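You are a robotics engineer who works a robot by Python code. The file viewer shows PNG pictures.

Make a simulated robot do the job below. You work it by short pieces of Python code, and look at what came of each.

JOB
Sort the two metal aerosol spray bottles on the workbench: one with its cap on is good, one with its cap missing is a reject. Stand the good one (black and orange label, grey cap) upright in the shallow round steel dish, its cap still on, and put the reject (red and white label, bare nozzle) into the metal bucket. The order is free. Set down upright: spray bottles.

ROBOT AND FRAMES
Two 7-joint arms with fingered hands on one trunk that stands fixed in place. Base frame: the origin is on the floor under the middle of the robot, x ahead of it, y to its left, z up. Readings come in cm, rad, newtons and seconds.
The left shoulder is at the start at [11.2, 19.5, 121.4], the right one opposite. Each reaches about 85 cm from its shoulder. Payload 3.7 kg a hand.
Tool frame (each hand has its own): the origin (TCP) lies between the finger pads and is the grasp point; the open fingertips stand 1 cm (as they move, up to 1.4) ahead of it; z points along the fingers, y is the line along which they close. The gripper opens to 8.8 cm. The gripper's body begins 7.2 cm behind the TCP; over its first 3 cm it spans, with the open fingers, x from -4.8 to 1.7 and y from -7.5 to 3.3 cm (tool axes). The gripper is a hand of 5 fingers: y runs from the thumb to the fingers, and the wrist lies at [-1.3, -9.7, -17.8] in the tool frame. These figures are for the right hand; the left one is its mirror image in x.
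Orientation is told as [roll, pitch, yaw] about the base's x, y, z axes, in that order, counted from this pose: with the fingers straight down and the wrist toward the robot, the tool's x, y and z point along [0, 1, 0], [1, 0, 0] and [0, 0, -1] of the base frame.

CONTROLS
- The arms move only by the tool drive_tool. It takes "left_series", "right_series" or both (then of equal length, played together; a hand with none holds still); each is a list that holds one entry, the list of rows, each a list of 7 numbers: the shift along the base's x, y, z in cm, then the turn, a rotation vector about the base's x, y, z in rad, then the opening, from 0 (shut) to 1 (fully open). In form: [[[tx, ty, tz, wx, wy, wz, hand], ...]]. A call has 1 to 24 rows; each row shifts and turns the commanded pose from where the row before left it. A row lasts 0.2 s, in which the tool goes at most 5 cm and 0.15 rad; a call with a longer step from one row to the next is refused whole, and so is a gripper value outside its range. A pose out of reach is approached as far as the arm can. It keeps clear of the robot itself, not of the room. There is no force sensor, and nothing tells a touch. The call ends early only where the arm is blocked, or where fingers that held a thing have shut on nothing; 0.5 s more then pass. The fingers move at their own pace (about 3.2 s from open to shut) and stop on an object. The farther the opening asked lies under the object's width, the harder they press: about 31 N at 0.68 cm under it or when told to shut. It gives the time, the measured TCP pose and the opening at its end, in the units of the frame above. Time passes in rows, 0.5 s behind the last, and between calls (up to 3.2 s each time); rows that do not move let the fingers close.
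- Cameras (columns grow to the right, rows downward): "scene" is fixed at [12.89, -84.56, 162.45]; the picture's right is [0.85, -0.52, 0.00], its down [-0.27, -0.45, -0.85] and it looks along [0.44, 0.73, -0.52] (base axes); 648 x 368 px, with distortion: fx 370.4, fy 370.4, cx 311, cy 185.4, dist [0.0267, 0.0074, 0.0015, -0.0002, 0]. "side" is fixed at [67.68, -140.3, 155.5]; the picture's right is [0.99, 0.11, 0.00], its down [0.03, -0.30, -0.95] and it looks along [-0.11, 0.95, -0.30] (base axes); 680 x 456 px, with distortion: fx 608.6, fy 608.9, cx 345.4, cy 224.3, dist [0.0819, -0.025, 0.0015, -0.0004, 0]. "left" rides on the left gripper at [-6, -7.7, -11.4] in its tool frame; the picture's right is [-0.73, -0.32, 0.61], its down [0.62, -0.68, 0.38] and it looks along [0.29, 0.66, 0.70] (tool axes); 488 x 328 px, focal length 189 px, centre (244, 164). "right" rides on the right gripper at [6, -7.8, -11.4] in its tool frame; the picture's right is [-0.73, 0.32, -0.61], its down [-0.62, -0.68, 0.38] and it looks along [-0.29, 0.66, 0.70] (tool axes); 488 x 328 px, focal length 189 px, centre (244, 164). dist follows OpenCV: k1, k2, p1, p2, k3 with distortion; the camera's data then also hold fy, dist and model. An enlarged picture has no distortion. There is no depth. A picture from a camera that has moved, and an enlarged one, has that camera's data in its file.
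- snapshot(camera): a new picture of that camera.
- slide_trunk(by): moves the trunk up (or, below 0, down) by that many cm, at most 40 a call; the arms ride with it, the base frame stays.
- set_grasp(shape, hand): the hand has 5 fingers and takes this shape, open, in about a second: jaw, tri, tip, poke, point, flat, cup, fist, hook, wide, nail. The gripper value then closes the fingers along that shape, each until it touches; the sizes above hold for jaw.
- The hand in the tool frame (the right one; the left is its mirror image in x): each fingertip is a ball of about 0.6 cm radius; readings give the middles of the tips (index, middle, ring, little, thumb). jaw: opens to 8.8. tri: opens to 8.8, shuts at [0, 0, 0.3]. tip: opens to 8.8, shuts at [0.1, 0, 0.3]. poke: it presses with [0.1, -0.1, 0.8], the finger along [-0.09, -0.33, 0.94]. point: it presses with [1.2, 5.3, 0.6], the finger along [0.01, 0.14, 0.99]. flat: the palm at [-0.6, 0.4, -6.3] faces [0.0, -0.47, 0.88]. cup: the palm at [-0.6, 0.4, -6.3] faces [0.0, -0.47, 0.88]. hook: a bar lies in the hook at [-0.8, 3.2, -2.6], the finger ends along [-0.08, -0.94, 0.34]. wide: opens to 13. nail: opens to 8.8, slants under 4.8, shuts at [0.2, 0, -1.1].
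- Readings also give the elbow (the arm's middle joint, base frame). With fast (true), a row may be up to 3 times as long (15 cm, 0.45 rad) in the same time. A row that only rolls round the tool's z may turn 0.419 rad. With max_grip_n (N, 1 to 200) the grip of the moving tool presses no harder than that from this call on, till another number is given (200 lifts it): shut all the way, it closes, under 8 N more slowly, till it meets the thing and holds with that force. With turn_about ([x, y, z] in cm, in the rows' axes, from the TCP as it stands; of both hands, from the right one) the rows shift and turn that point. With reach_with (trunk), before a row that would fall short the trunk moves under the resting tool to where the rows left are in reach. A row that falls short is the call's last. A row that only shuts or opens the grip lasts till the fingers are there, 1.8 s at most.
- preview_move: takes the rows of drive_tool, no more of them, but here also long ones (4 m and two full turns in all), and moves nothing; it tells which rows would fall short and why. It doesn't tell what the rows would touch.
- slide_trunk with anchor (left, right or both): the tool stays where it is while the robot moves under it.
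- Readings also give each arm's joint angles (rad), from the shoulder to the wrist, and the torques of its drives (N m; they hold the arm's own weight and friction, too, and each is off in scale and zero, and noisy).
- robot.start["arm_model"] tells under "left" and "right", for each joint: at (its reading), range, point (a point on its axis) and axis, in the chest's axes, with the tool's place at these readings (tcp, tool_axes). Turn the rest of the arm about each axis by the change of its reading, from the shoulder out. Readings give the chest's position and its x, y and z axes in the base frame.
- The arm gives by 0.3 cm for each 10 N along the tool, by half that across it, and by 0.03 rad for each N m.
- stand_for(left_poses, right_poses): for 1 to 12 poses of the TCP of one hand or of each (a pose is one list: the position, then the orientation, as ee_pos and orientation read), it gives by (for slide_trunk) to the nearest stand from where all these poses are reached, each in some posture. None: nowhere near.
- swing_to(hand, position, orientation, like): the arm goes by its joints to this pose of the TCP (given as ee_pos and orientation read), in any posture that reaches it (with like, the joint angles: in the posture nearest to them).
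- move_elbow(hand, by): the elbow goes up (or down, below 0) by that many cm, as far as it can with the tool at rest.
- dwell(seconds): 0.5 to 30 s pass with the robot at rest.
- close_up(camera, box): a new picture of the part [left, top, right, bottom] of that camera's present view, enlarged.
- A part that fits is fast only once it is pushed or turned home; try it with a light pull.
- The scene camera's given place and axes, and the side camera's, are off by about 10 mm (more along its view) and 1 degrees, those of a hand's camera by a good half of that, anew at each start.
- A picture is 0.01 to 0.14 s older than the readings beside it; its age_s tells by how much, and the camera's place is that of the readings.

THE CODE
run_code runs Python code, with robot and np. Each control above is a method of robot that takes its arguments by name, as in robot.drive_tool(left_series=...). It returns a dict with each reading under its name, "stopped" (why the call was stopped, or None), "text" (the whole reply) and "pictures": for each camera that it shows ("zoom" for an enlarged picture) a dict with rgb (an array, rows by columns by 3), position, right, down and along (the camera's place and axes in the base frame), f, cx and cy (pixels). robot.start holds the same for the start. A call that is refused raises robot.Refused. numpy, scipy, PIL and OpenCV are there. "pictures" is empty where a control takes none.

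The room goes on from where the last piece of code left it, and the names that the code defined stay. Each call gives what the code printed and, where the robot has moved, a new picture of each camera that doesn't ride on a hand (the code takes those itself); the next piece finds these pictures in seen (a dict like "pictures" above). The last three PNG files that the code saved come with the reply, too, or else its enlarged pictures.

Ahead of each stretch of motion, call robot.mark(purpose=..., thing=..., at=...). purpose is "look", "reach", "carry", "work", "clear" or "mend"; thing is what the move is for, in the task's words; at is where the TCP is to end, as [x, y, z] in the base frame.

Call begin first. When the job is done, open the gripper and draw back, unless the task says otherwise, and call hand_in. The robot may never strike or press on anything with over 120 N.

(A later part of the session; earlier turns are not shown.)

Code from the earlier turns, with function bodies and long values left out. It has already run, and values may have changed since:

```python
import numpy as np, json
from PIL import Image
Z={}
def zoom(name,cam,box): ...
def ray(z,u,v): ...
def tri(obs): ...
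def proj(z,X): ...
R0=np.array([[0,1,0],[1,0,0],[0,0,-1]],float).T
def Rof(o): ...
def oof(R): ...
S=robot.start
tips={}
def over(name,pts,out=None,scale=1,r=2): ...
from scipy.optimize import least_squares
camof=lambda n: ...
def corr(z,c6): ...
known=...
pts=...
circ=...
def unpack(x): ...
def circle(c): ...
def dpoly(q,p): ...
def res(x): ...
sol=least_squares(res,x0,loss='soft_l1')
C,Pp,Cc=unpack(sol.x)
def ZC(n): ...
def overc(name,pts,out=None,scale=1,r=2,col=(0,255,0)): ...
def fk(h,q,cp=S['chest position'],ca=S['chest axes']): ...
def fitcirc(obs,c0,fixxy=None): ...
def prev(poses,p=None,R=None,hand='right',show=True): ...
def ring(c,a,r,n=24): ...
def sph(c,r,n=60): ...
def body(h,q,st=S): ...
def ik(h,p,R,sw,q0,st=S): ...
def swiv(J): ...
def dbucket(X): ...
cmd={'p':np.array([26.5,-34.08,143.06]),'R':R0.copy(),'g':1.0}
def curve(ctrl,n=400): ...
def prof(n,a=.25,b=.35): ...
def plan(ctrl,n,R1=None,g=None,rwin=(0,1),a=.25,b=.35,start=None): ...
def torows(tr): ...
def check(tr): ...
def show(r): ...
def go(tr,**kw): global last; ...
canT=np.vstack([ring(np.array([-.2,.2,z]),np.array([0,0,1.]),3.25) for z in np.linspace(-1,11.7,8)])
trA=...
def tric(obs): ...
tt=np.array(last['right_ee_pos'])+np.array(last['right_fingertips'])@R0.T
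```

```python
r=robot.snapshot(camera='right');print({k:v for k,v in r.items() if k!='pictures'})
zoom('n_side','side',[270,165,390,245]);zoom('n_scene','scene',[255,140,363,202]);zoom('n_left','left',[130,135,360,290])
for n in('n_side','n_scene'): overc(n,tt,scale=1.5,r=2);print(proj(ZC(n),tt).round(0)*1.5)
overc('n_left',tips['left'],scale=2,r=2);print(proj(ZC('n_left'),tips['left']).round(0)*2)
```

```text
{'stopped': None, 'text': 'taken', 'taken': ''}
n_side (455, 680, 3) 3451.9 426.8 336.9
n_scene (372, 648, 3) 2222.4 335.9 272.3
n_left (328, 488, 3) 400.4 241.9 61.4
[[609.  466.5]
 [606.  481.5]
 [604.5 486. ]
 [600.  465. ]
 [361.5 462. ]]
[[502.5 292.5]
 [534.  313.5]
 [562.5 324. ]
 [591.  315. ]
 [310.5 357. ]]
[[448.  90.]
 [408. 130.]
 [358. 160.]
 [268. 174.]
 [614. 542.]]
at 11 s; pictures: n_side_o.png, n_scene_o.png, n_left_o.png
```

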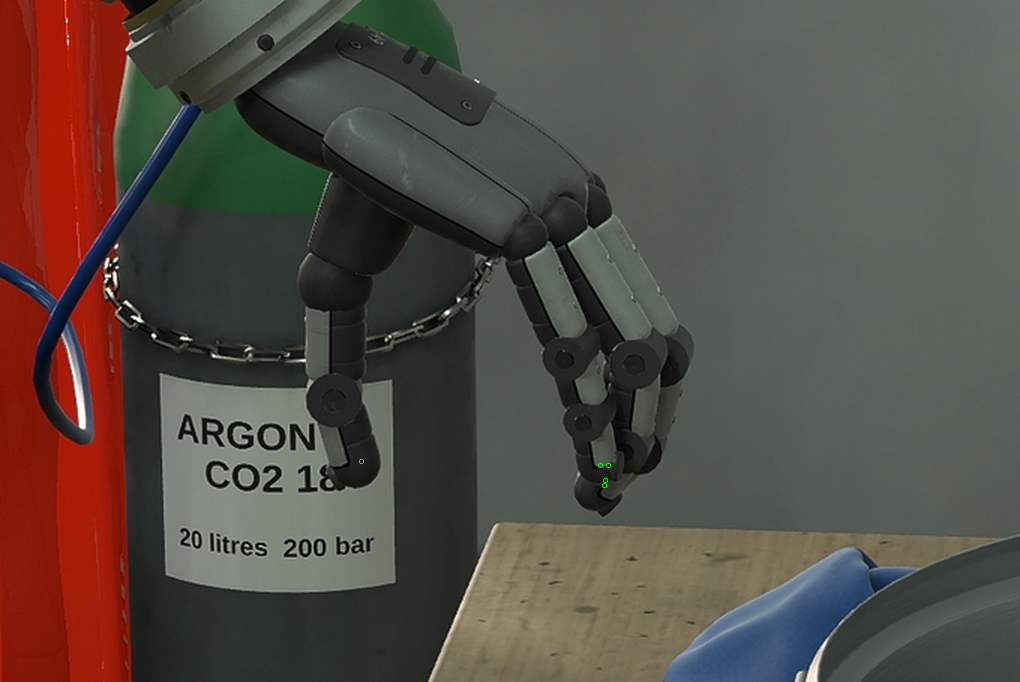

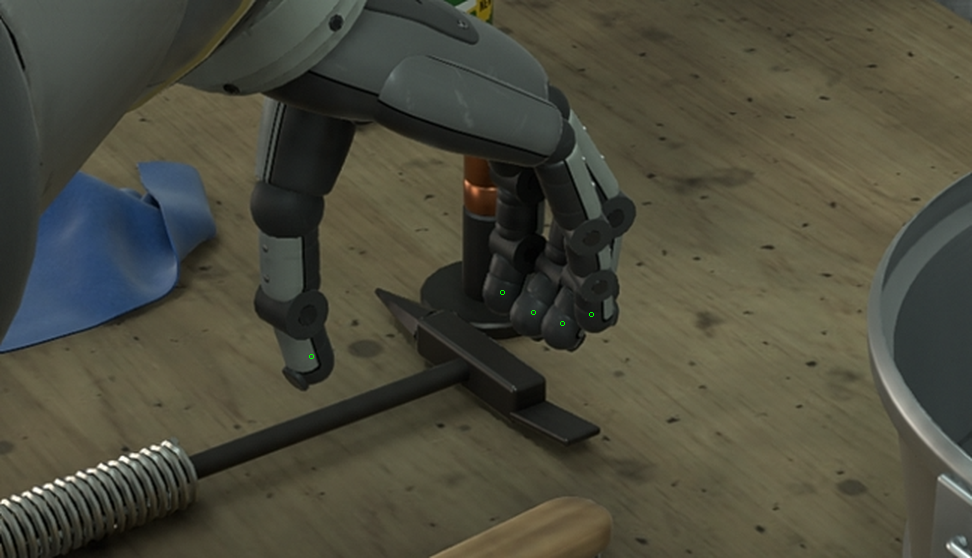

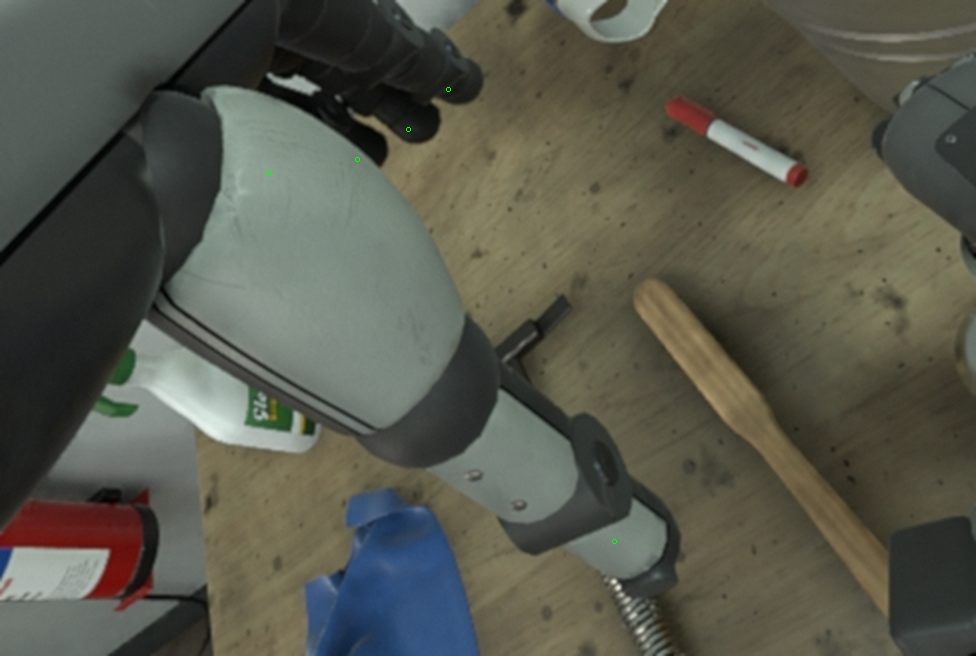

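```python
tcp_m=(np.array(last['right_ee_pos'])+fk('right',last['right_joint angles'],last['chest position'],last['chest axes'])[0])/2
tm=tcp_m+np.array(last['right_fingertips'])@R0.T
th_r=Z['m2_right']['position']+(np.array(last['right_fingertips'])-[6,-7.75,-11.4])@R0.T
th_l=Z['n_left']['position']+(np.array(S['left_fingertips'])-[-6,-7.75,-11.4])@R0.T
known=known[:10]+[('n_side',tm[4],356/1.5,465/1.5),('n_side',tm[2],596/1.5,489/1.5),('n_scene',tm[4],310/1.5,362/1.5),('n_scene',tm[0],503/1.5,294/1.5),('n_scene',tm[1],531/1.5,318/1.5),('n_scene',tm[2],562/1.5,329/1.5),
('m2_right',th_r[0],197,66),('m2_right',th_r[1],230.5,93),('m2_right',th_r[2],268,114.5),('m2_right',th_r[4],131,274),
('n_left',th_l[0],229,40),('n_left',th_l[1],207,58.5),('n_left',th_l[2],182,74.5)]
pts['noz2']=[('m_right',312,128),('m_side',313,45),('m_left',232,136)]
pts['noz']=pts['noz'][:4]+[('w1_right',219.5,216)]
pts['hole']=pts['hole'][:4]+[('w1_right',22,220),('w4_right',12,221.5)]
pts['marker']=pts['marker'][:3]+[('w1_right',209.5,139),('w4_right',187.5,147)]
pts['dishc']=pts['dishc'][:4]+[('w4_right',221,266.5)]
circ['rseam2']=([('m_side',u,v) for u,v in [(234,130),(267,151),(315,157),(367,150),(395,131)]]+[('m_right',u,v) for u,v in [(168,160),(195,88),(345,217),(265,251),(195,225)]]+[('m_left',u,v) for u,v in [(138,145),(165,88),(170,215),(230,250)]],[50.1,-16,102.6,3.2])
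pn=list(pts);cn=list(circ)
x0=np.concatenate([sol.x[:24]]+[tric(pts[k])[0] for k in pn]+[Cc.get(k,circ[k][1]) for k in cn])
sol2=least_squares(res,x0,loss='soft_l1')
C,Pp,Cc=unpack(sol2.x)
print(sol2.cost,np.abs(sol2.fun).max(),len(sol2.fun));print(C);print(Pp);print(Cc)
print('bucket floor',fitcirc([('bf_left',u,v) for u,v in [(83,230),(105,193),(150,153),(220,114),(320,94),(400,102)]],[74,-30.2,91,10],fixxy=Cc['bbase'][:2]))
```

```text
32.66775637868689 1.6543681536448245 293
{'scene': array([-0.015,  0.266, -0.445, -0.012, -0.006,  0.006]), 'side': array([ 0.401, -1.009,  0.01 , -0.007,  0.   , -0.008]), 'left': array([-0.317,  0.38 ,  0.371, -0.005, -0.009,  0.001]), 'right': array([ 0.409,  0.083, -0.014,  0.006,  0.002, -0.006])}
{'dishc': array([ 52.689, -31.514,  91.207]), 'noz': array([ 50.729, -15.442, 106.079]), 'cap': array([ 47.295, -50.11 , 109.816]), 'hole': array([44.704, -2.257, 94.089]), 'marker': array([ 70.714, -12.12 ,  90.851]), 'spot': array([ 59.275, -51.737,  90.111]), 'noz2': array([ 50.213, -15.772, 106.033])}
{'dishrim': array([ 52.706, -31.509,  94.153,   7.438]), 'bucketrim': array([ 73.978, -29.965, 115.812,  13.938]), 'gbase': array([ 47.288, -50.122,  90.053,   3.234]), 'gseam': array([ 47.295, -50.119, 104.645,   3.23 ]), 'rbase': array([ 50.733, -15.457,  90.034,   3.192]), 'rseam': array([ 50.731, -15.464, 102.627,   3.182]), 'bbase': array([ 73.968, -29.956,  90.142,  10.287]), 'rseam2': array([ 50.256, -15.841, 102.681,   3.231])}
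bucket floor (array([ 73.973, -29.944,  90.592,  10.237]), np.float64(1.6648688500211208))
at 11 s; pictures: none, as the robot has not moved
```

```python
BC=np.array([73.97,-29.96])
cmd['p']=tcp_m.copy();cmd['g']=1.0
tr=plan([[50.3,-15.3,112],[50.2,-15.1,107],[50.2,-15.1,100.8]],13,g=1.0,a=.45,b=.4)
print([p.round(1).tolist() for p,_,_ in tr])
if check(tr):
    robot.mark(purpose='mend',thing='reject spray bottle, gripped anew after it slipped',at=[50.2,-15.1,100.8])
    go(tr)
    zoom('w5_right','right',[140,110,380,310]);zoom('w5_side','side',[260,235,400,335]);zoom('w5_scene','scene',[235,185,375,270])
```

```text
[[50.9, -17.2, 116.5], [50.8, -16.9, 115.9], [50.7, -16.6, 114.8], [50.6, -16.2, 113.4], [50.5, -15.8, 111.8], [50.4, -15.5, 110.0], [50.3, -15.3, 108.2], [50.2, -15.2, 106.4], [50.2, -15.1, 104.7], [50.2, -15.1, 103.1], [50.2, -15.1, 101.9], [50.2, -15.1, 101.1], [50.2, -15.1, 100.8]]
max step 1.81 0.0 every row is in reach
{'stopped': None, 'time_s': 13.8, 'right_ee_pos': [50.1, -15.02, 100.94], 'right_orientation': [0.001, 0.001, 0.0], 'right_finger_gap': 8.11, 'right_shape': 'jaw', 'right_fingertips': [[0.49, 4.95, 0.2], [-0.88, 4.91, 0.37], [-2.29, 4.99, 0.11], [-3.53, 4.52, -1.52], [0.01, -4.98, 0.09]], 'right_joint angles': [-0.71, 2.37, 0.71, 2.374, -2.258, 1.016, -1.337], 'right_joint torques': [11.29, 3.13, 5.99, -0.74, -0.53, 0.22, 0.11], 'right_elbow': [32.53, -41.17, 134.78], "right joints allow a turn about the tool's z of": [1.222, -0.873], 'chest position': [9.13, 0.07, 121.9]}
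swivel 57.0 cmd [ 50.2 -15.1 100.8] [0. 0. 0.]
w5_right (328, 488, 3) 310.3 217.8 88.6
w5_side (455, 680, 3) 2782.8 410.0 -48.7
w5_scene (372, 648, 3) 1625.5 350.0 1.7
at 14 s; pictures: scene, side, w5_right.png, w5_side.png, w5_scene.png
```

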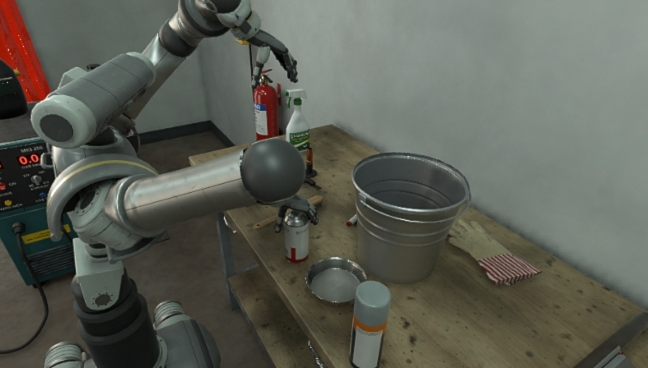

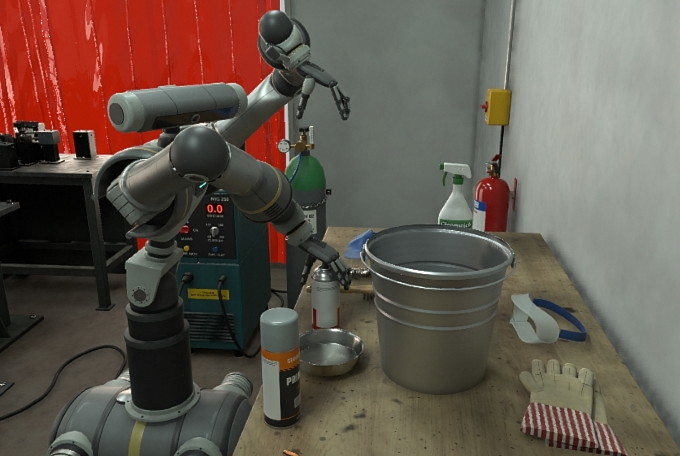

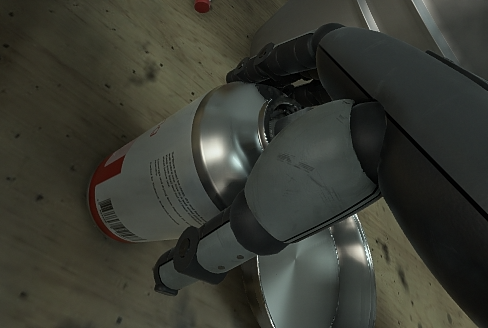

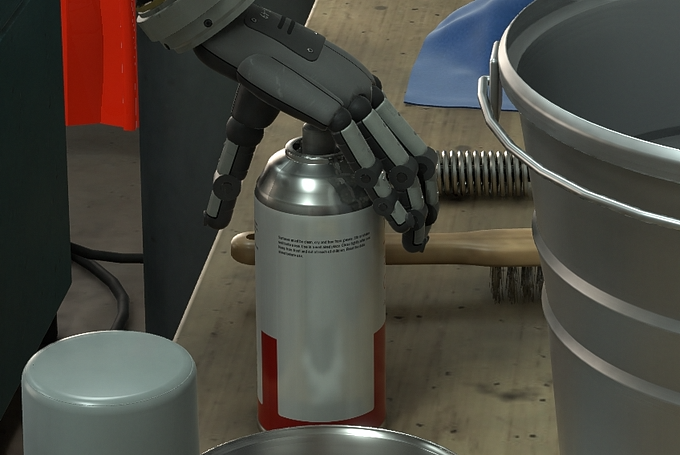

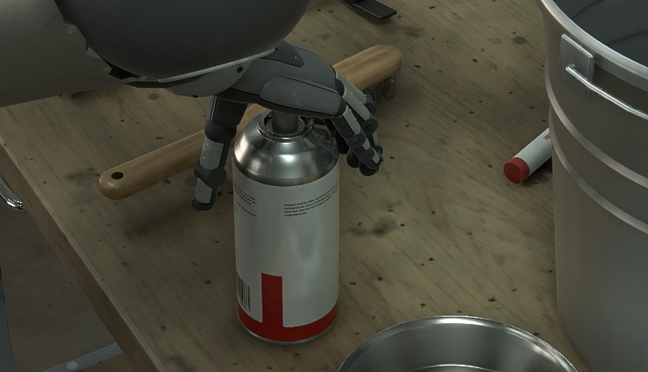

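```python
go([(cmd['p'],cmd['R'],0.0)]*3)
zoom('w6_right','right',[140,110,380,310]);zoom('w6_side','side',[260,235,400,335]);zoom('w6_scene','scene',[235,185,375,270])
```

```text
{'stopped': None, 'time_s': 17.9, 'right_ee_pos': [50.07, -15.0, 100.96], 'right_orientation': [0.001, 0.003, 0.0], 'right_finger_gap': 4.91, 'right_shape': 'jaw', 'right_fingertips': [[0.43, 3.6, 0.34], [-0.92, 3.93, 0.25], [-2.41, 3.48, 0.08], [-3.59, 3.33, -1.0], [0.05, -3.17, 0.34]], 'right_joint angles': [-0.709, 2.37, 0.712, 2.374, -2.255, 1.014, -1.339], 'right_joint torques': [11.63, 3.17, 5.98, -1.51, -0.59, 0.37, 0.07], 'right_elbow': [32.52, -41.18, 134.89], "right joints allow a turn about the tool's z of": [1.222, -0.873], 'chest position': [9.12, 0.08, 121.9]}
swivel 58.0 cmd [ 50.2 -15.1 100.8] [0. 0. 0.]
w6_right (328, 488, 3) 310.3 217.8 88.6
w6_side (455, 680, 3) 2782.8 410.0 -48.7
w6_scene (372, 648, 3) 1625.5 350.0 1.7
at 18 s; pictures: scene, side, w6_right.png, w6_side.png, w6_scene.png
```

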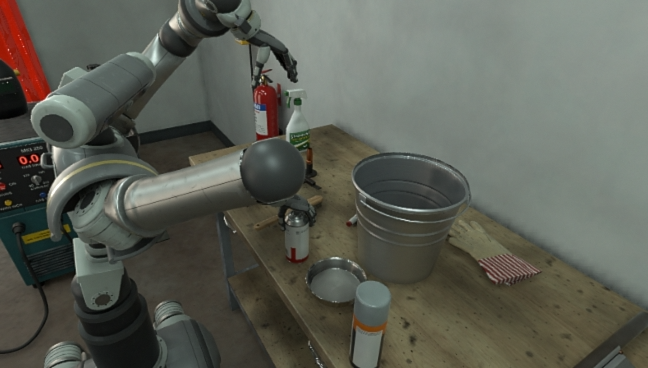

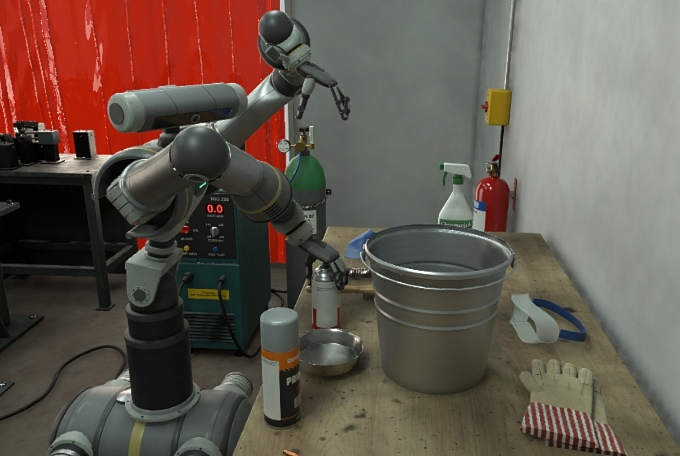

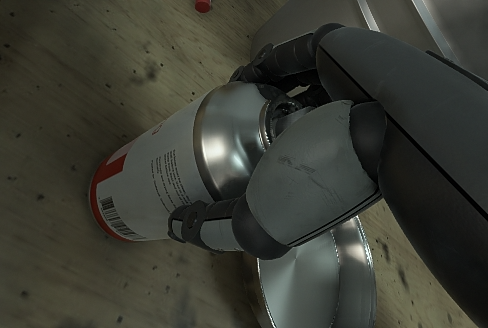

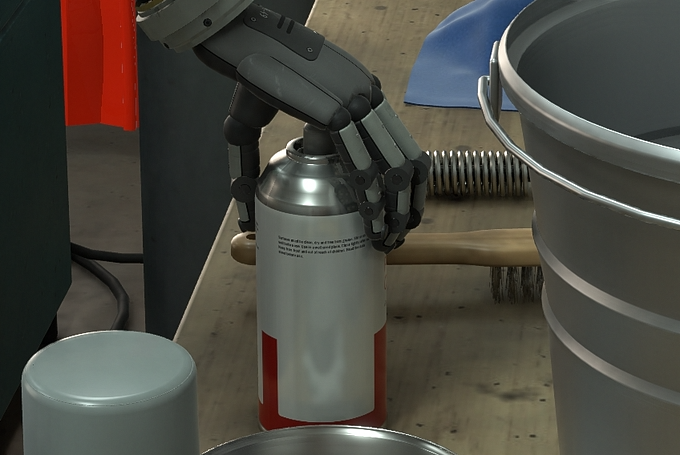

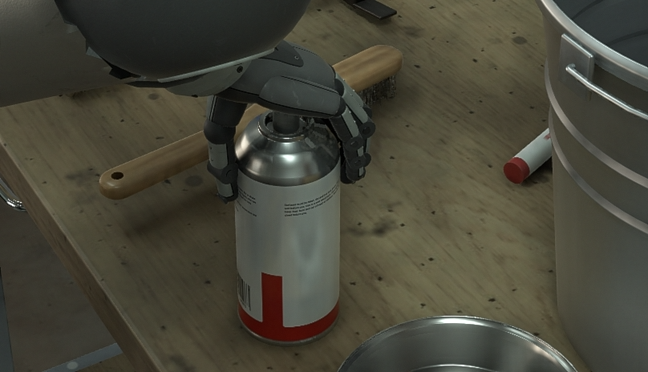

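```python
grasp_r=last
robot.mark(purpose='carry',thing='reject spray bottle into the metal bucket',at=[76.9,-30.2,101.8])
go(plan([[50.2,-15.1,103.8]],6,a=.4,b=.4))
zoom('w7_right','right',[140,110,380,310]);zoom('w7_side','side',[260,235,400,335])
import cv2
def flow(a,b,pts):
    A=cv2.cvtColor(Z[a]['rgb'],cv2.COLOR_RGB2GRAY);B=cv2.cvtColor(Z[b]['rgb'],cv2.COLOR_RGB2GRAY);p=np.float32(pts).reshape(-1,1,2)
    return (cv2.calcOpticalFlowPyrLK(A,B,p,None,winSize=(17,17),maxLevel=1)[0]-p).reshape(-1,2).round(1).tolist()
FP=[(108,208),(125,228),(160,165),(170,195),(200,140),(120,165)]
print(flow('w6_right','w7_right',FP))
```

```text
{'stopped': None, 'time_s': 19.4, 'right_ee_pos': [50.21, -15.19, 103.69], 'right_orientation': [0.001, 0.001, 0.0], 'right_finger_gap': 4.87, 'right_shape': 'jaw', 'right_fingertips': [[0.43, 3.6, 0.34], [-0.84, 3.94, 0.33], [-2.44, 3.57, 0.1], [-3.59, 3.33, -1.0], [-0.03, -3.19, 0.32]], 'right_joint angles': [-0.62, 2.36, 0.721, 2.375, -2.143, 1.004, -1.407], 'right_joint torques': [12.44, 3.61, 6.97, -2.19, -0.67, 0.12, 0.05], 'right_elbow': [30.8, -41.51, 136.69], "right joints allow a turn about the tool's z of": [1.396, -0.698], 'chest position': [9.15, 0.07, 121.9]}
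swivel 58.0 cmd [ 50.2 -15.1 103.8] [0. 0. 0.]
w7_right (328, 488, 3) 310.3 217.8 88.6
w7_side (455, 680, 3) 2782.8 410.0 -48.7
[[0.6000000238418579, 0.699999988079071], [0.8999999761581421, 0.20000000298023224], [1.100000023841858, 1.899999976158142], [4.099999904632568, 6.599999904632568], [1.0, 0.10000000149011612], [0.20000000298023224, 0.8999999761581421]]
at 19 s; pictures: scene, side, w7_right.png, w7_side.png
```

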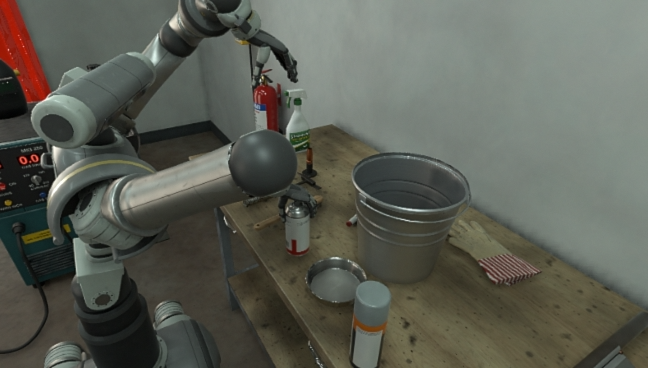

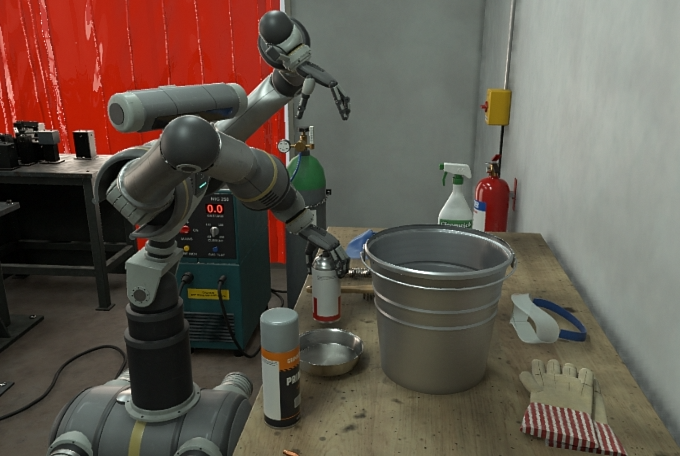

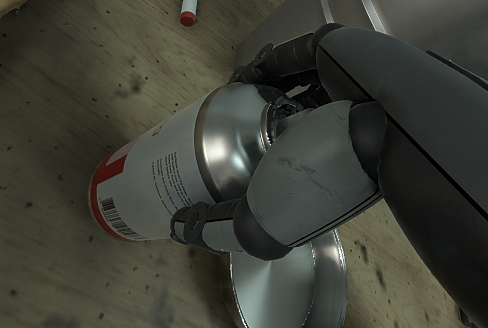

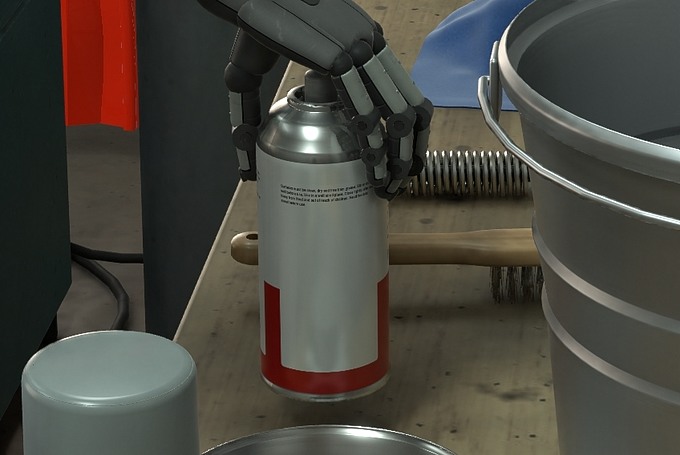

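```python
canT=np.vstack([ring(np.array([-.8,.2,z]),np.array([0,0,1.]),3.25) for z in np.linspace(-1.7,10.9,8)])
trA=plan([[50.2,-15.2,111],[51,-20,123],[54.5,-26,131],[67,-29.3,130.5],[74.5,-30.1,128.5],[76,-30.2,120],[76.8,-30.2,110]],24,a=.2,b=.25)
print(min(dbucket(p+canT@R.T) for p,R,g in trA))
if check(trA):
    go(trA)
    Z['w8_right']=robot.snapshot(camera='right')['pictures']['right']
    zoom('w9_right','right',[140,110,380,310]);print(flow('w7_right','w9_right',FP))
    overc('w8_right',np.vstack([circle(Cc['bucketrim'])[::3],circle([73.97,-29.96,90.7,10.2])[::3]]),scale=2,r=1)
    zoom('w8_side','side',[290,140,530,300]);zoom('w8_scene','scene',[280,90,500,230])
```

```text
2.9883079437326314
max step 3.31 0.0 every row is in reach
{'stopped': None, 'time_s': 24.7, 'right_ee_pos': [76.8, -30.36, 110.06], 'right_orientation': [0.001, 0.001, 0.0], 'right_finger_gap': 4.82, 'right_shape': 'jaw', 'right_fingertips': [[0.43, 3.6, 0.34], [-0.84, 3.94, 0.33], [-2.31, 3.56, 0.05], [-3.59, 3.33, -1.0], [0.15, -3.17, 0.36]], 'right_joint angles': [-0.939, 2.48, 0.937, 1.105, -1.356, 0.806, -2.724], 'right_joint torques': [19.61, 3.2, 7.61, -3.91, -0.22, -0.72, 0.11], 'right_elbow': [37.16, -37.87, 131.35], "right joints allow a turn about the tool's z of": [0.698, -0.175], 'chest position': [9.18, 0.06, 121.88]}
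swivel 63.0 cmd [ 76.8 -30.2 110. ] [0. 0. 0.]
w9_right (328, 488, 3) 310.3 217.8 88.6
[[-2.200000047683716, -1.7000000476837158], [-2.4000000953674316, -1.5], [-0.6000000238418579, -0.6000000238418579], [-0.699999988079071, -0.4000000059604645], [74.5999984741211, 211.89999389648438], [-1.2000000476837158, -2.0]]
w8_side (455, 680, 3) 1734.2 157.6 240.0
w8_scene (372, 648, 3) 985.6 115.4 253.4
at 25 s; pictures: scene, side, w8_right_o.png, w8_side.png, w8_scene.png
```

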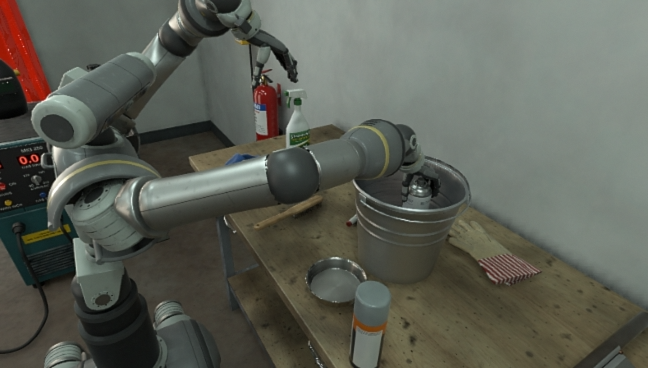

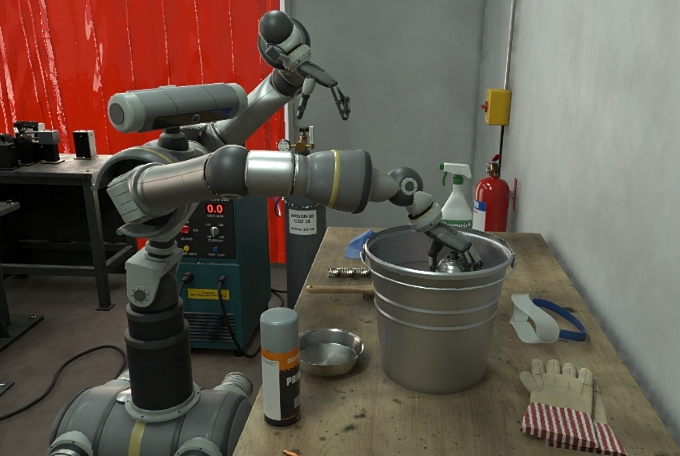

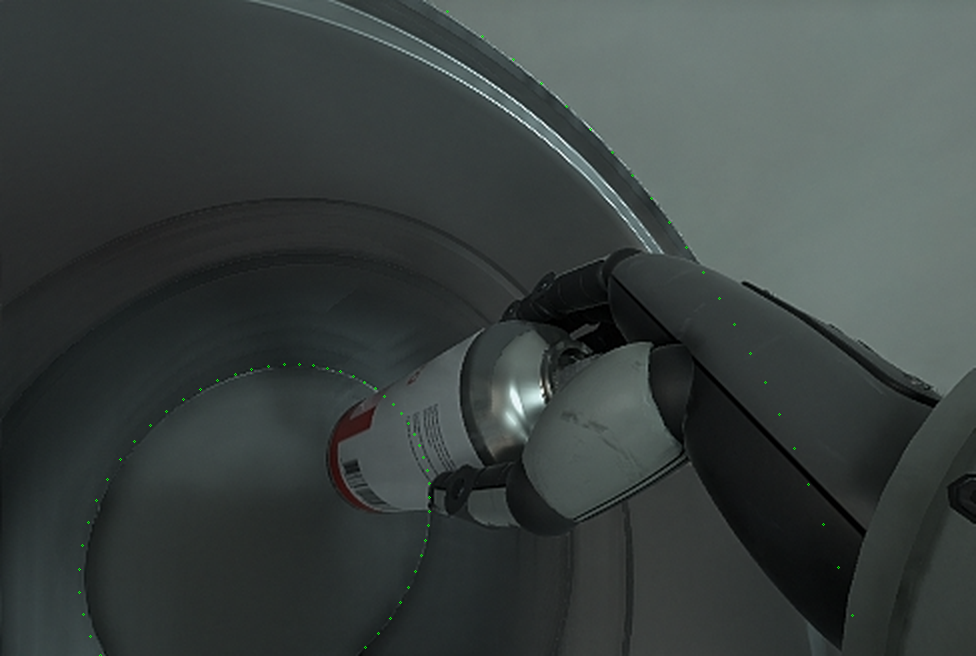

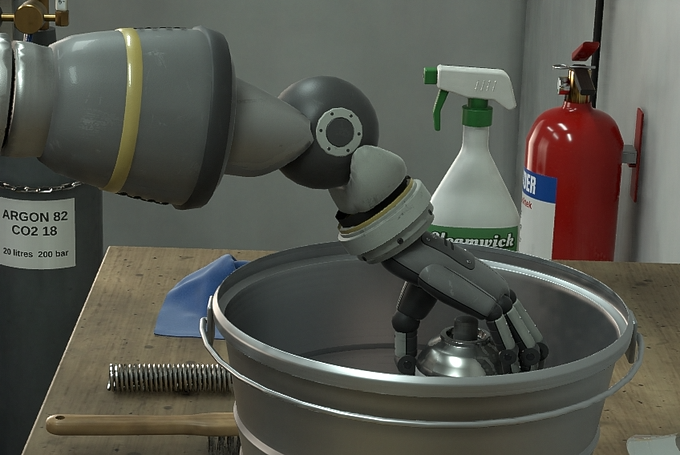

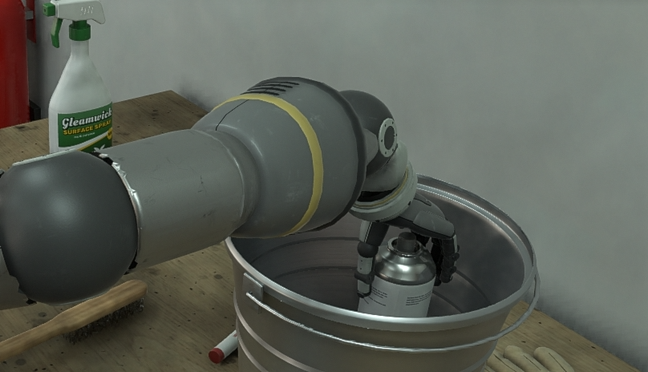

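```python
zoom('wf_right','right',[20,170,255,328])
im=Z['wf_right']['rgb'].astype(float);Image.fromarray(np.clip(im*2.2,0,255).astype(np.uint8)).resize((976,656),Image.LANCZOS).save('wf.png')
fl=[('w8_right',u/2,v/2) for u,v in [(85,580),(100,495),(150,427),(220,381),(300,366),(370,386),(430,510),(410,590),(370,645)]]
print(fitcirc(fl,[74,-30,91,10.1],fixxy=BC),fitcirc(fl+[('bf_left',u,v) for u,v in [(83,230),(105,193),(150,153),(220,114),(320,94),(400,102)]],[74,-30,91,10.1]))
for tcp in ([76.8,-30.3,101.6],[77.2,-30.3,101.6]):
    q=np.array(last['right_joint angles'])
    for sw in (66,58,50):
        q,e=ik('right',np.array(tcp),R0,np.radians(sw),q,last);B=body('right',q,last)
        print(tcp,sw,q.round(2),round(e,2),{k:round(float(dbucket(v)),1) for k,v in B.items()})
check(plan([[76.9,-30.2,101.6]],9))
```

```text
wf_right (328, 488, 3) 392.8 465.1 -12.5
(array([ 73.969, -29.961,  91.193,  10.032]), np.float64(1.0815053022949443)) (array([ 74.049, -29.965,  90.63 ,  10.158]), np.float64(1.7357070853410819))
[76.8, -30.3, 101.6] 66 [-1.13  2.44  1.04  1.13 -1.54  0.72 -2.63] 0.0 {'fore': 0.9, 'wrist': 3.2, 'cam': 2.1, 'fing': 2.2}
[76.8, -30.3, 101.6] 58 [-1.05  2.49  0.87  1.13 -1.42  0.64 -2.64] 0.0 {'fore': 1.3, 'wrist': 3.2, 'cam': 2.1, 'fing': 2.2}
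[76.8, -30.3, 101.6] 50 [-0.99  2.54  0.71  1.13 -1.28  0.57 -2.67] 0.0 {'fore': 1.5, 'wrist': 3.2, 'cam': 2.1, 'fing': 2.2}
[77.2, -30.3, 101.6] 66 [-1.14  2.46  1.04  1.1  -1.53  0.72 -2.65] 0.0 {'fore': 0.8, 'wrist': 3.5, 'cam': 2.4, 'fing': 1.8}
[77.2, -30.3, 101.6] 58 [-1.06  2.5   0.88  1.1  -1.4   0.64 -2.66] 0.0 {'fore': 1.3, 'wrist': 3.5, 'cam': 2.4, 'fing': 1.8}
[77.2, -30.3, 101.6] 50 [-1.    2.55  0.72  1.1  -1.26  0.57 -2.7 ] 0.0 {'fore': 1.7, 'wrist': 3.5, 'cam': 2.4, 'fing': 1.8}
max step 1.19 0.0 every row is in reach
at 25 s; pictures: scene, side, wf_right.png, wf.png
```

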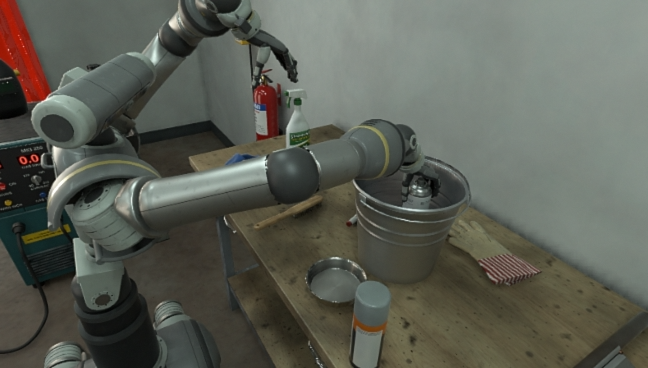

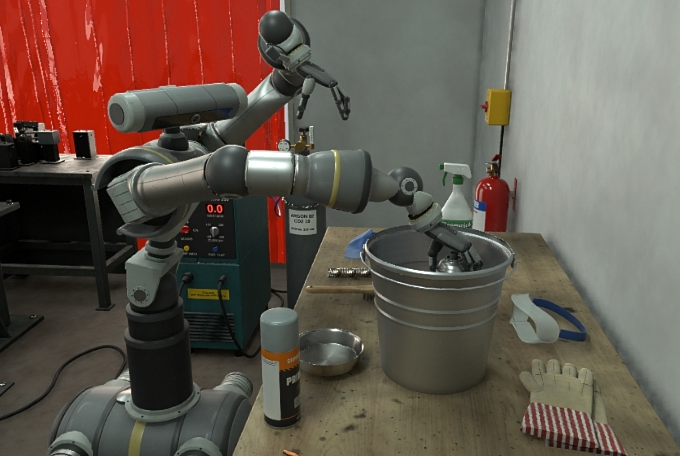

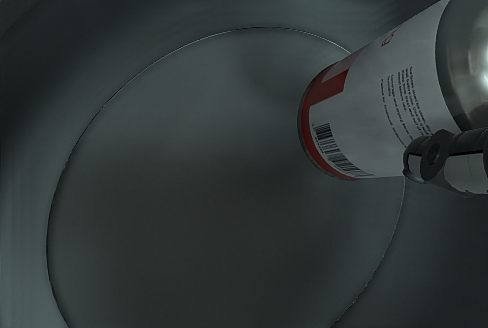

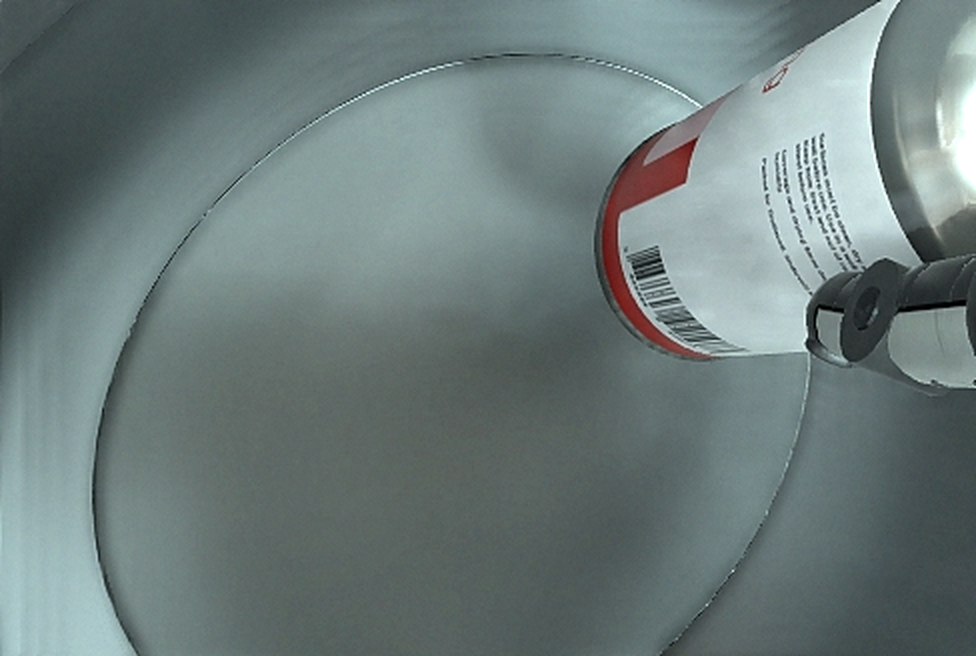

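```python
tr=plan([[76.9,-30.2,101.7]],10,a=.25,b=.6)
go(tr)
zoom('w10_right','right',[140,110,380,310]);print(flow('w9_right','w10_right',FP))
Z['w11_right']=robot.snapshot(camera='right')['pictures']['right']
Image.fromarray(np.clip(Z['w11_right']['rgb']*2.0,0,255).astype(np.uint8)).resize((976,656),Image.LANCZOS).save('wf.png')
zoom('w10_side','side',[290,140,530,300])
```

```text
{'stopped': None, 'time_s': 27.0, 'right_ee_pos': [76.84, -30.41, 101.73], 'right_orientation': [0.001, 0.003, 0.0], 'right_finger_gap': 4.78, 'right_shape': 'jaw', 'right_fingertips': [[0.43, 3.6, 0.34], [-0.84, 3.94, 0.33], [-2.31, 3.56, 0.05], [-3.59, 3.33, -1.0], [-0.25, -3.32, 0.25]], 'right_joint angles': [-1.052, 2.489, 0.866, 1.124, -1.412, 0.641, -2.648], 'right_joint torques': [20.34, 2.33, 7.27, -3.89, -0.28, -0.75, 0.12], 'right_elbow': [37.98, -38.07, 128.02], "right joints allow a turn about the tool's z of": [0.524, -0.175], 'chest position': [9.17, 0.06, 121.88]}
swivel 58.0 cmd [ 76.9 -30.2 101.7] [0. 0. 0.]
w10_right (328, 488, 3) 310.3 217.8 88.6
[[29.200000762939453, -13.100000381469727], [162.5, -4.199999809265137], [11.699999809265137, -104.30000305175781], [-21.100000381469727, -53.29999923706055], [-17.899999618530273, 210.3000030517578], [26.899999618530273, -8.5]]
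w10_side (455, 680, 3) 1734.2 157.6 240.0
at 27 s; pictures: scene, side, w10_right.png, wf.png, w10_side.png
```

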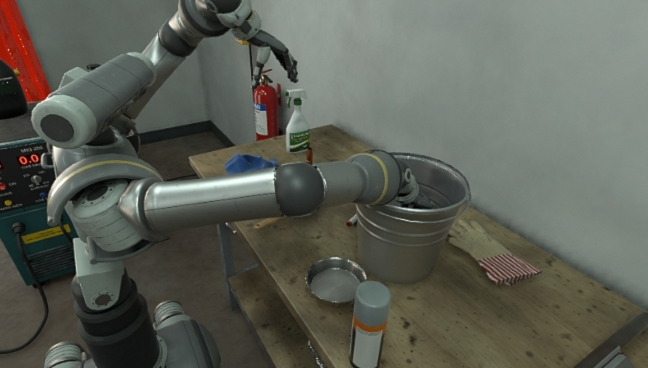

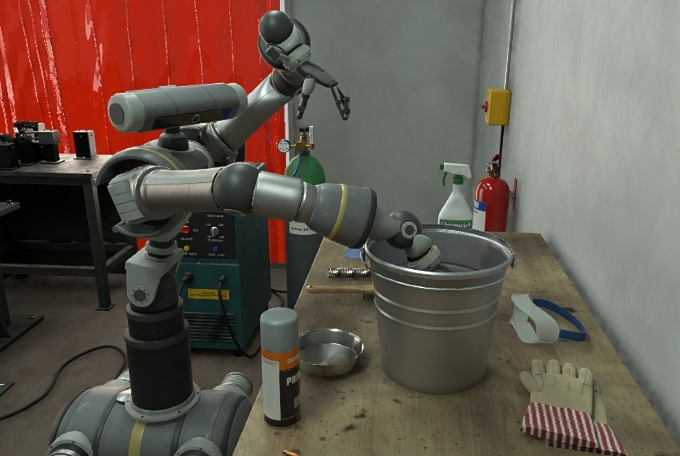

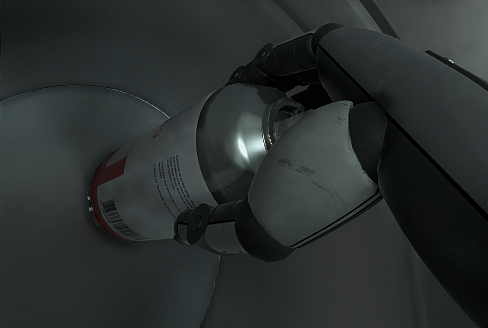

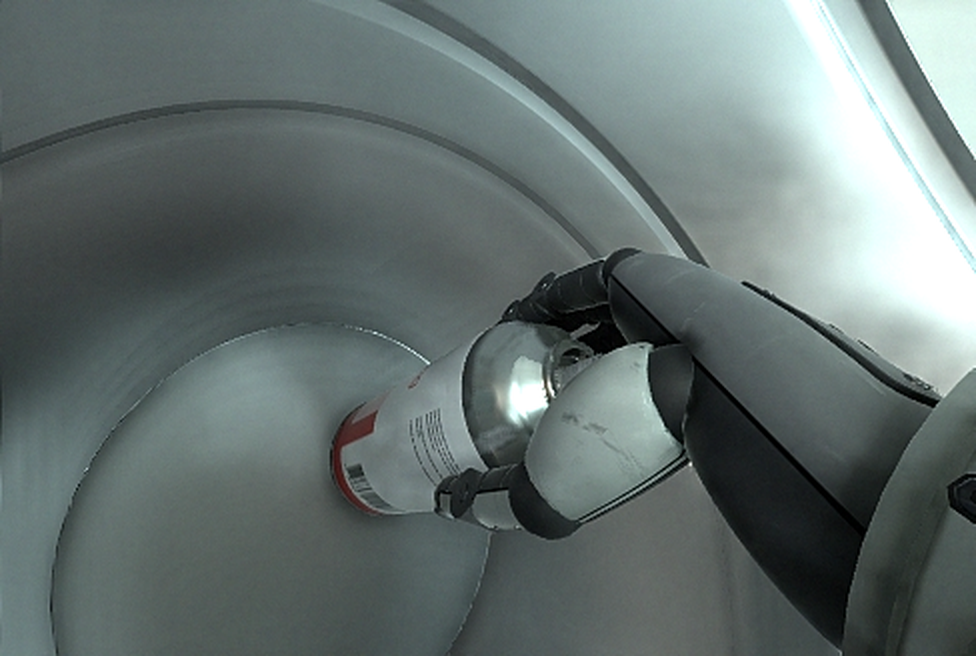

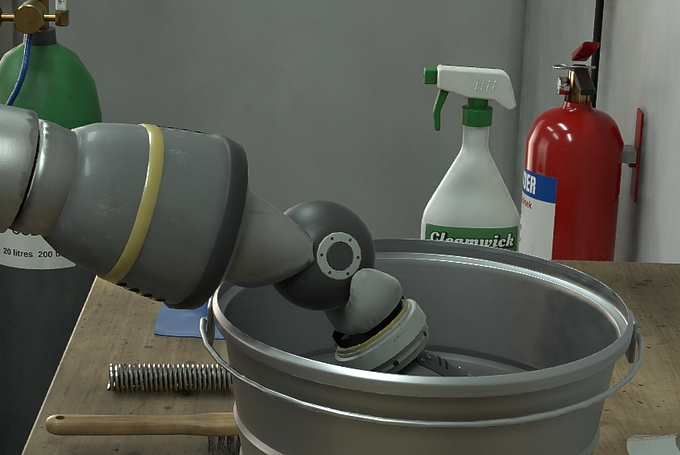

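```python
from scipy.ndimage import map_coordinates,gaussian_filter
def edgepts(n,c,mask,w=4):
    z=ZC(n);q=proj(z,circle(c));g=gaussian_filter(z['rgb'].astype(float).mean(2),.6);out=[]
    for i in range(1,179,2):
        p=q[i]
        if not(6<p[0]<g.shape[1]-6 and 6<p[1]<g.shape[0]-6) or mask(p): continue
        t=q[i+1]-q[i-1];t/=np.linalg.norm(t);nn=np.array([t[1],-t[0]]);s=np.arange(-w,w,.1)
        v=np.mean([map_coordinates(g,[(p[1]+s*nn[1]+k*t[1]),(p[0]+s*nn[0]+k*t[0])],order=3) for k in(-2,-1,0,1,2)],0)
        j=np.abs(np.gradient(v)).argmax();out.append((n,*(p+s[j]*nn+.5)))
    return out
e1=edgepts('w8_right',[73.97,-29.96,91.1,10.05],lambda p:p[0]>180 and 185<p[1]<265)
e2=edgepts('w11_right',[73.97,-29.96,91.0,10.05],lambda p:p[0]>205 and 170<p[1]<272)
def fit2(obs,c0,rfix=None):
    def r(c):
        cache={n:proj(ZC(n),circle(c)) for n in set(o[0] for o in obs)}
        return [dpoly(cache[n],np.array([u,v])) for n,u,v in obs]+([] if rfix is None else [(c[3]-rfix)*500])
    s=least_squares(r,c0,loss='soft_l1',f_scale=.5);return s.x,np.std(s.fun).round(2)
print(len(e1),len(e2),fit2(e1+e2,[74,-30,91,10.1]))
for rr in(10.0,10.15,10.3): print(rr,fit2(e1,[74,-30,91,rr],rr),fit2(e2,[74,-30,91,rr],rr))
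print(Z['w8_right']['position'],Z['w11_right']['position'])
zoom('w12_right','right',[140,185,260,266])
Image.fromarray(np.clip(Z['w12_right']['rgb']*3.0,0,255).astype(np.uint8)).resize((976,656),Image.LANCZOS).save('wf.png')
a=np.hstack([np.clip(Z[n]['rgb'][60:270,70:320]*k,0,255) for n,k in(('w6_right',1.6),('w9_right',1.8),('w10_right',2.4))]).astype(np.uint8)
Image.fromarray(a).resize((1500,420),Image.LANCZOS).save('cmp.png')
```

```text
48 41 (array([ 74.082, -30.189,  89.999,  10.385]), np.float64(0.6))
10.0 (array([ 73.958, -30.019,  91.173,  10.   ]), np.float64(0.42)) (array([ 73.884, -29.938,  90.81 ,  10.   ]), np.float64(0.38))
10.15 (array([ 74.024, -30.103,  90.722,  10.15 ]), np.float64(0.42)) (array([ 73.948, -30.022,  90.482,  10.15 ]), np.float64(0.38))
10.3 (array([ 74.09 , -30.187,  90.271,  10.3  ]), np.float64(0.42)) (array([ 74.012, -30.106,  90.153,  10.3  ]), np.float64(0.38))
[ 69.16 -24.48 121.27] [ 69.19 -24.41 112.73]
w12_right (328, 488, 3) 766.3 422.2 -85.0
at 27 s; pictures: w12_right.png, wf.png, cmp.png
```

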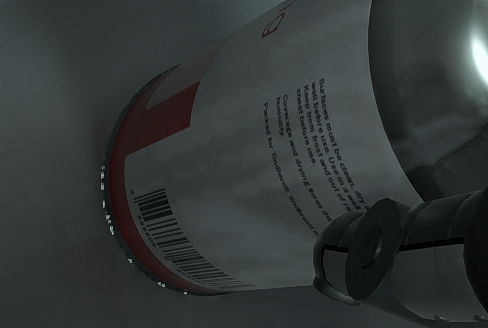

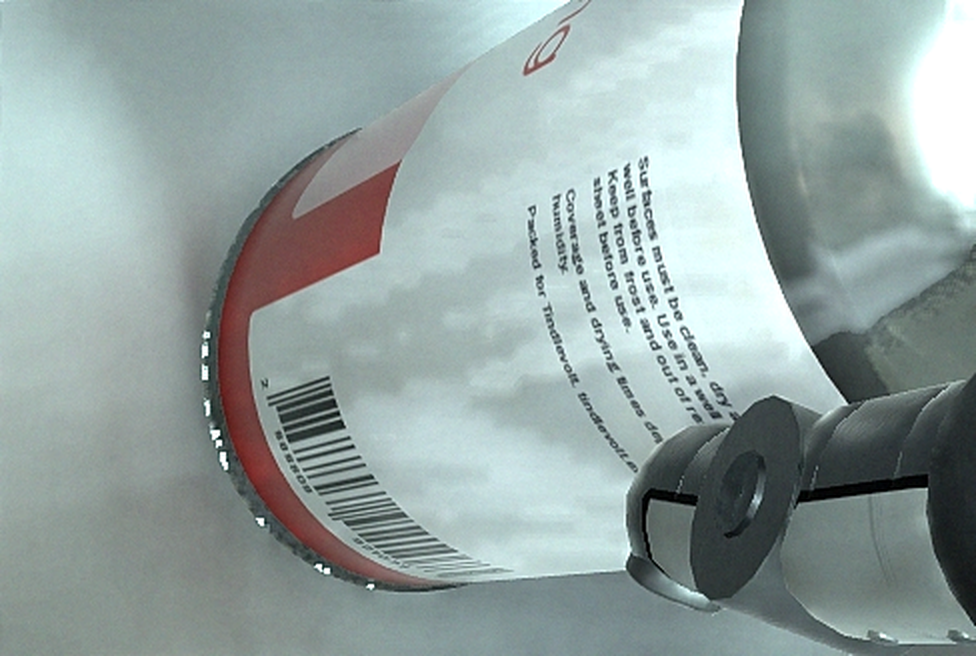

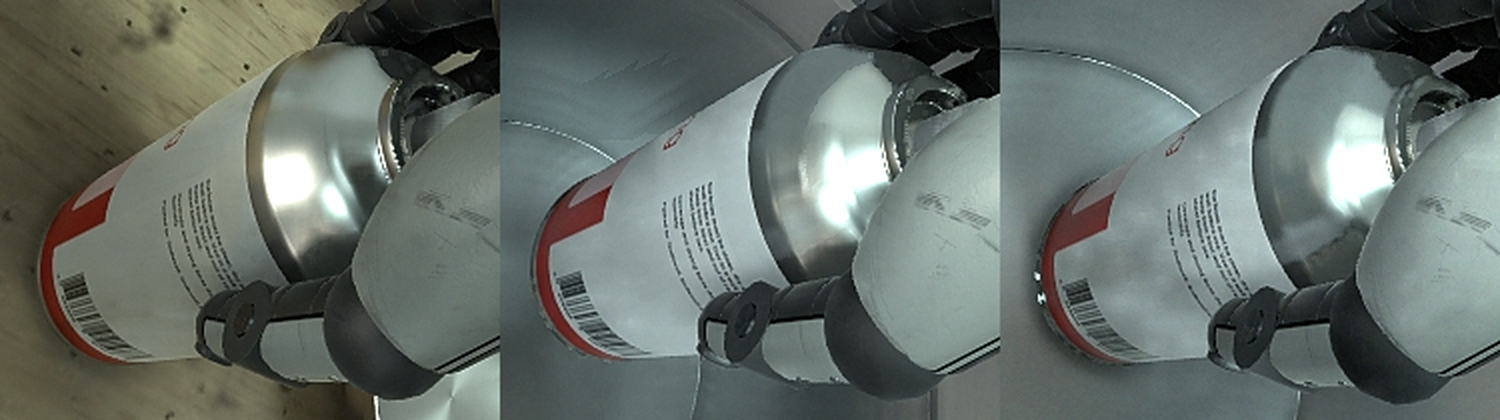

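```python
go(plan([[76.9,-30.2,101.35]],2,a=.3,b=.6))
robot.mark(purpose='clear',thing='reject spray bottle in the metal bucket',at=[75.0,-30.5,121.0])
go([(cmd['p'],cmd['R'],1.0)]*2)
Z['w13_right']=robot.snapshot(camera='right')['pictures']['right']
Image.fromarray(np.clip(Z['w13_right']['rgb']*1.6,0,255).astype(np.uint8)).resize((976,656),Image.LANCZOS).save('wf.png')
```

```text
{'stopped': None, 'time_s': 27.6, 'right_ee_pos': [76.89, -30.38, 101.35], 'right_orientation': [0.001, 0.001, 0.0], 'right_finger_gap': 4.78, 'right_shape': 'jaw', 'right_fingertips': [[0.43, 3.6, 0.34], [-0.84, 3.94, 0.33], [-2.31, 3.56, 0.05], [-3.59, 3.33, -1.0], [-0.13, -3.33, 0.38]], 'right_joint angles': [-1.056, 2.491, 0.864, 1.122, -1.412, 0.635, -2.646], 'right_joint torques': [20.29, 2.24, 7.1, -3.69, -0.3, -0.72, 0.13], 'right_elbow': [38.31, -37.63, 127.86], "right joints allow a turn about the tool's z of": [0.524, -0.175], 'chest position': [9.19, 0.05, 121.88]}
swivel 58.0 cmd [ 76.9  -30.2  101.35] [0. 0. 0.]
{'stopped': None, 'time_s': 29.6, 'right_ee_pos': [76.94, -30.21, 101.29], 'right_orientation': [0.001, 0.001, 0.0], 'right_finger_gap': 8.8, 'right_shape': 'jaw', 'right_fingertips': [[0.57, 4.92, 0.2], [-0.94, 4.92, 0.35], [-2.31, 5.02, -0.01], [-3.55, 4.82, -1.74], [0.04, -4.95, 0.05]], 'right_joint angles': [-1.056, 2.491, 0.86, 1.126, -1.415, 0.634, -2.641], 'right_joint torques': [18.45, 1.68, 6.38, -3.12, -0.19, -0.39, 0.09], 'right_elbow': [38.46, -38.08, 127.95], "right joints allow a turn about the tool's z of": [0.524, -0.175], 'chest position': [9.15, 0.07, 121.88]}
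swivel 57.0 cmd [ 76.9  -30.2  101.35] [0. 0. 0.]
at 30 s; pictures: scene, side, wf.png
```

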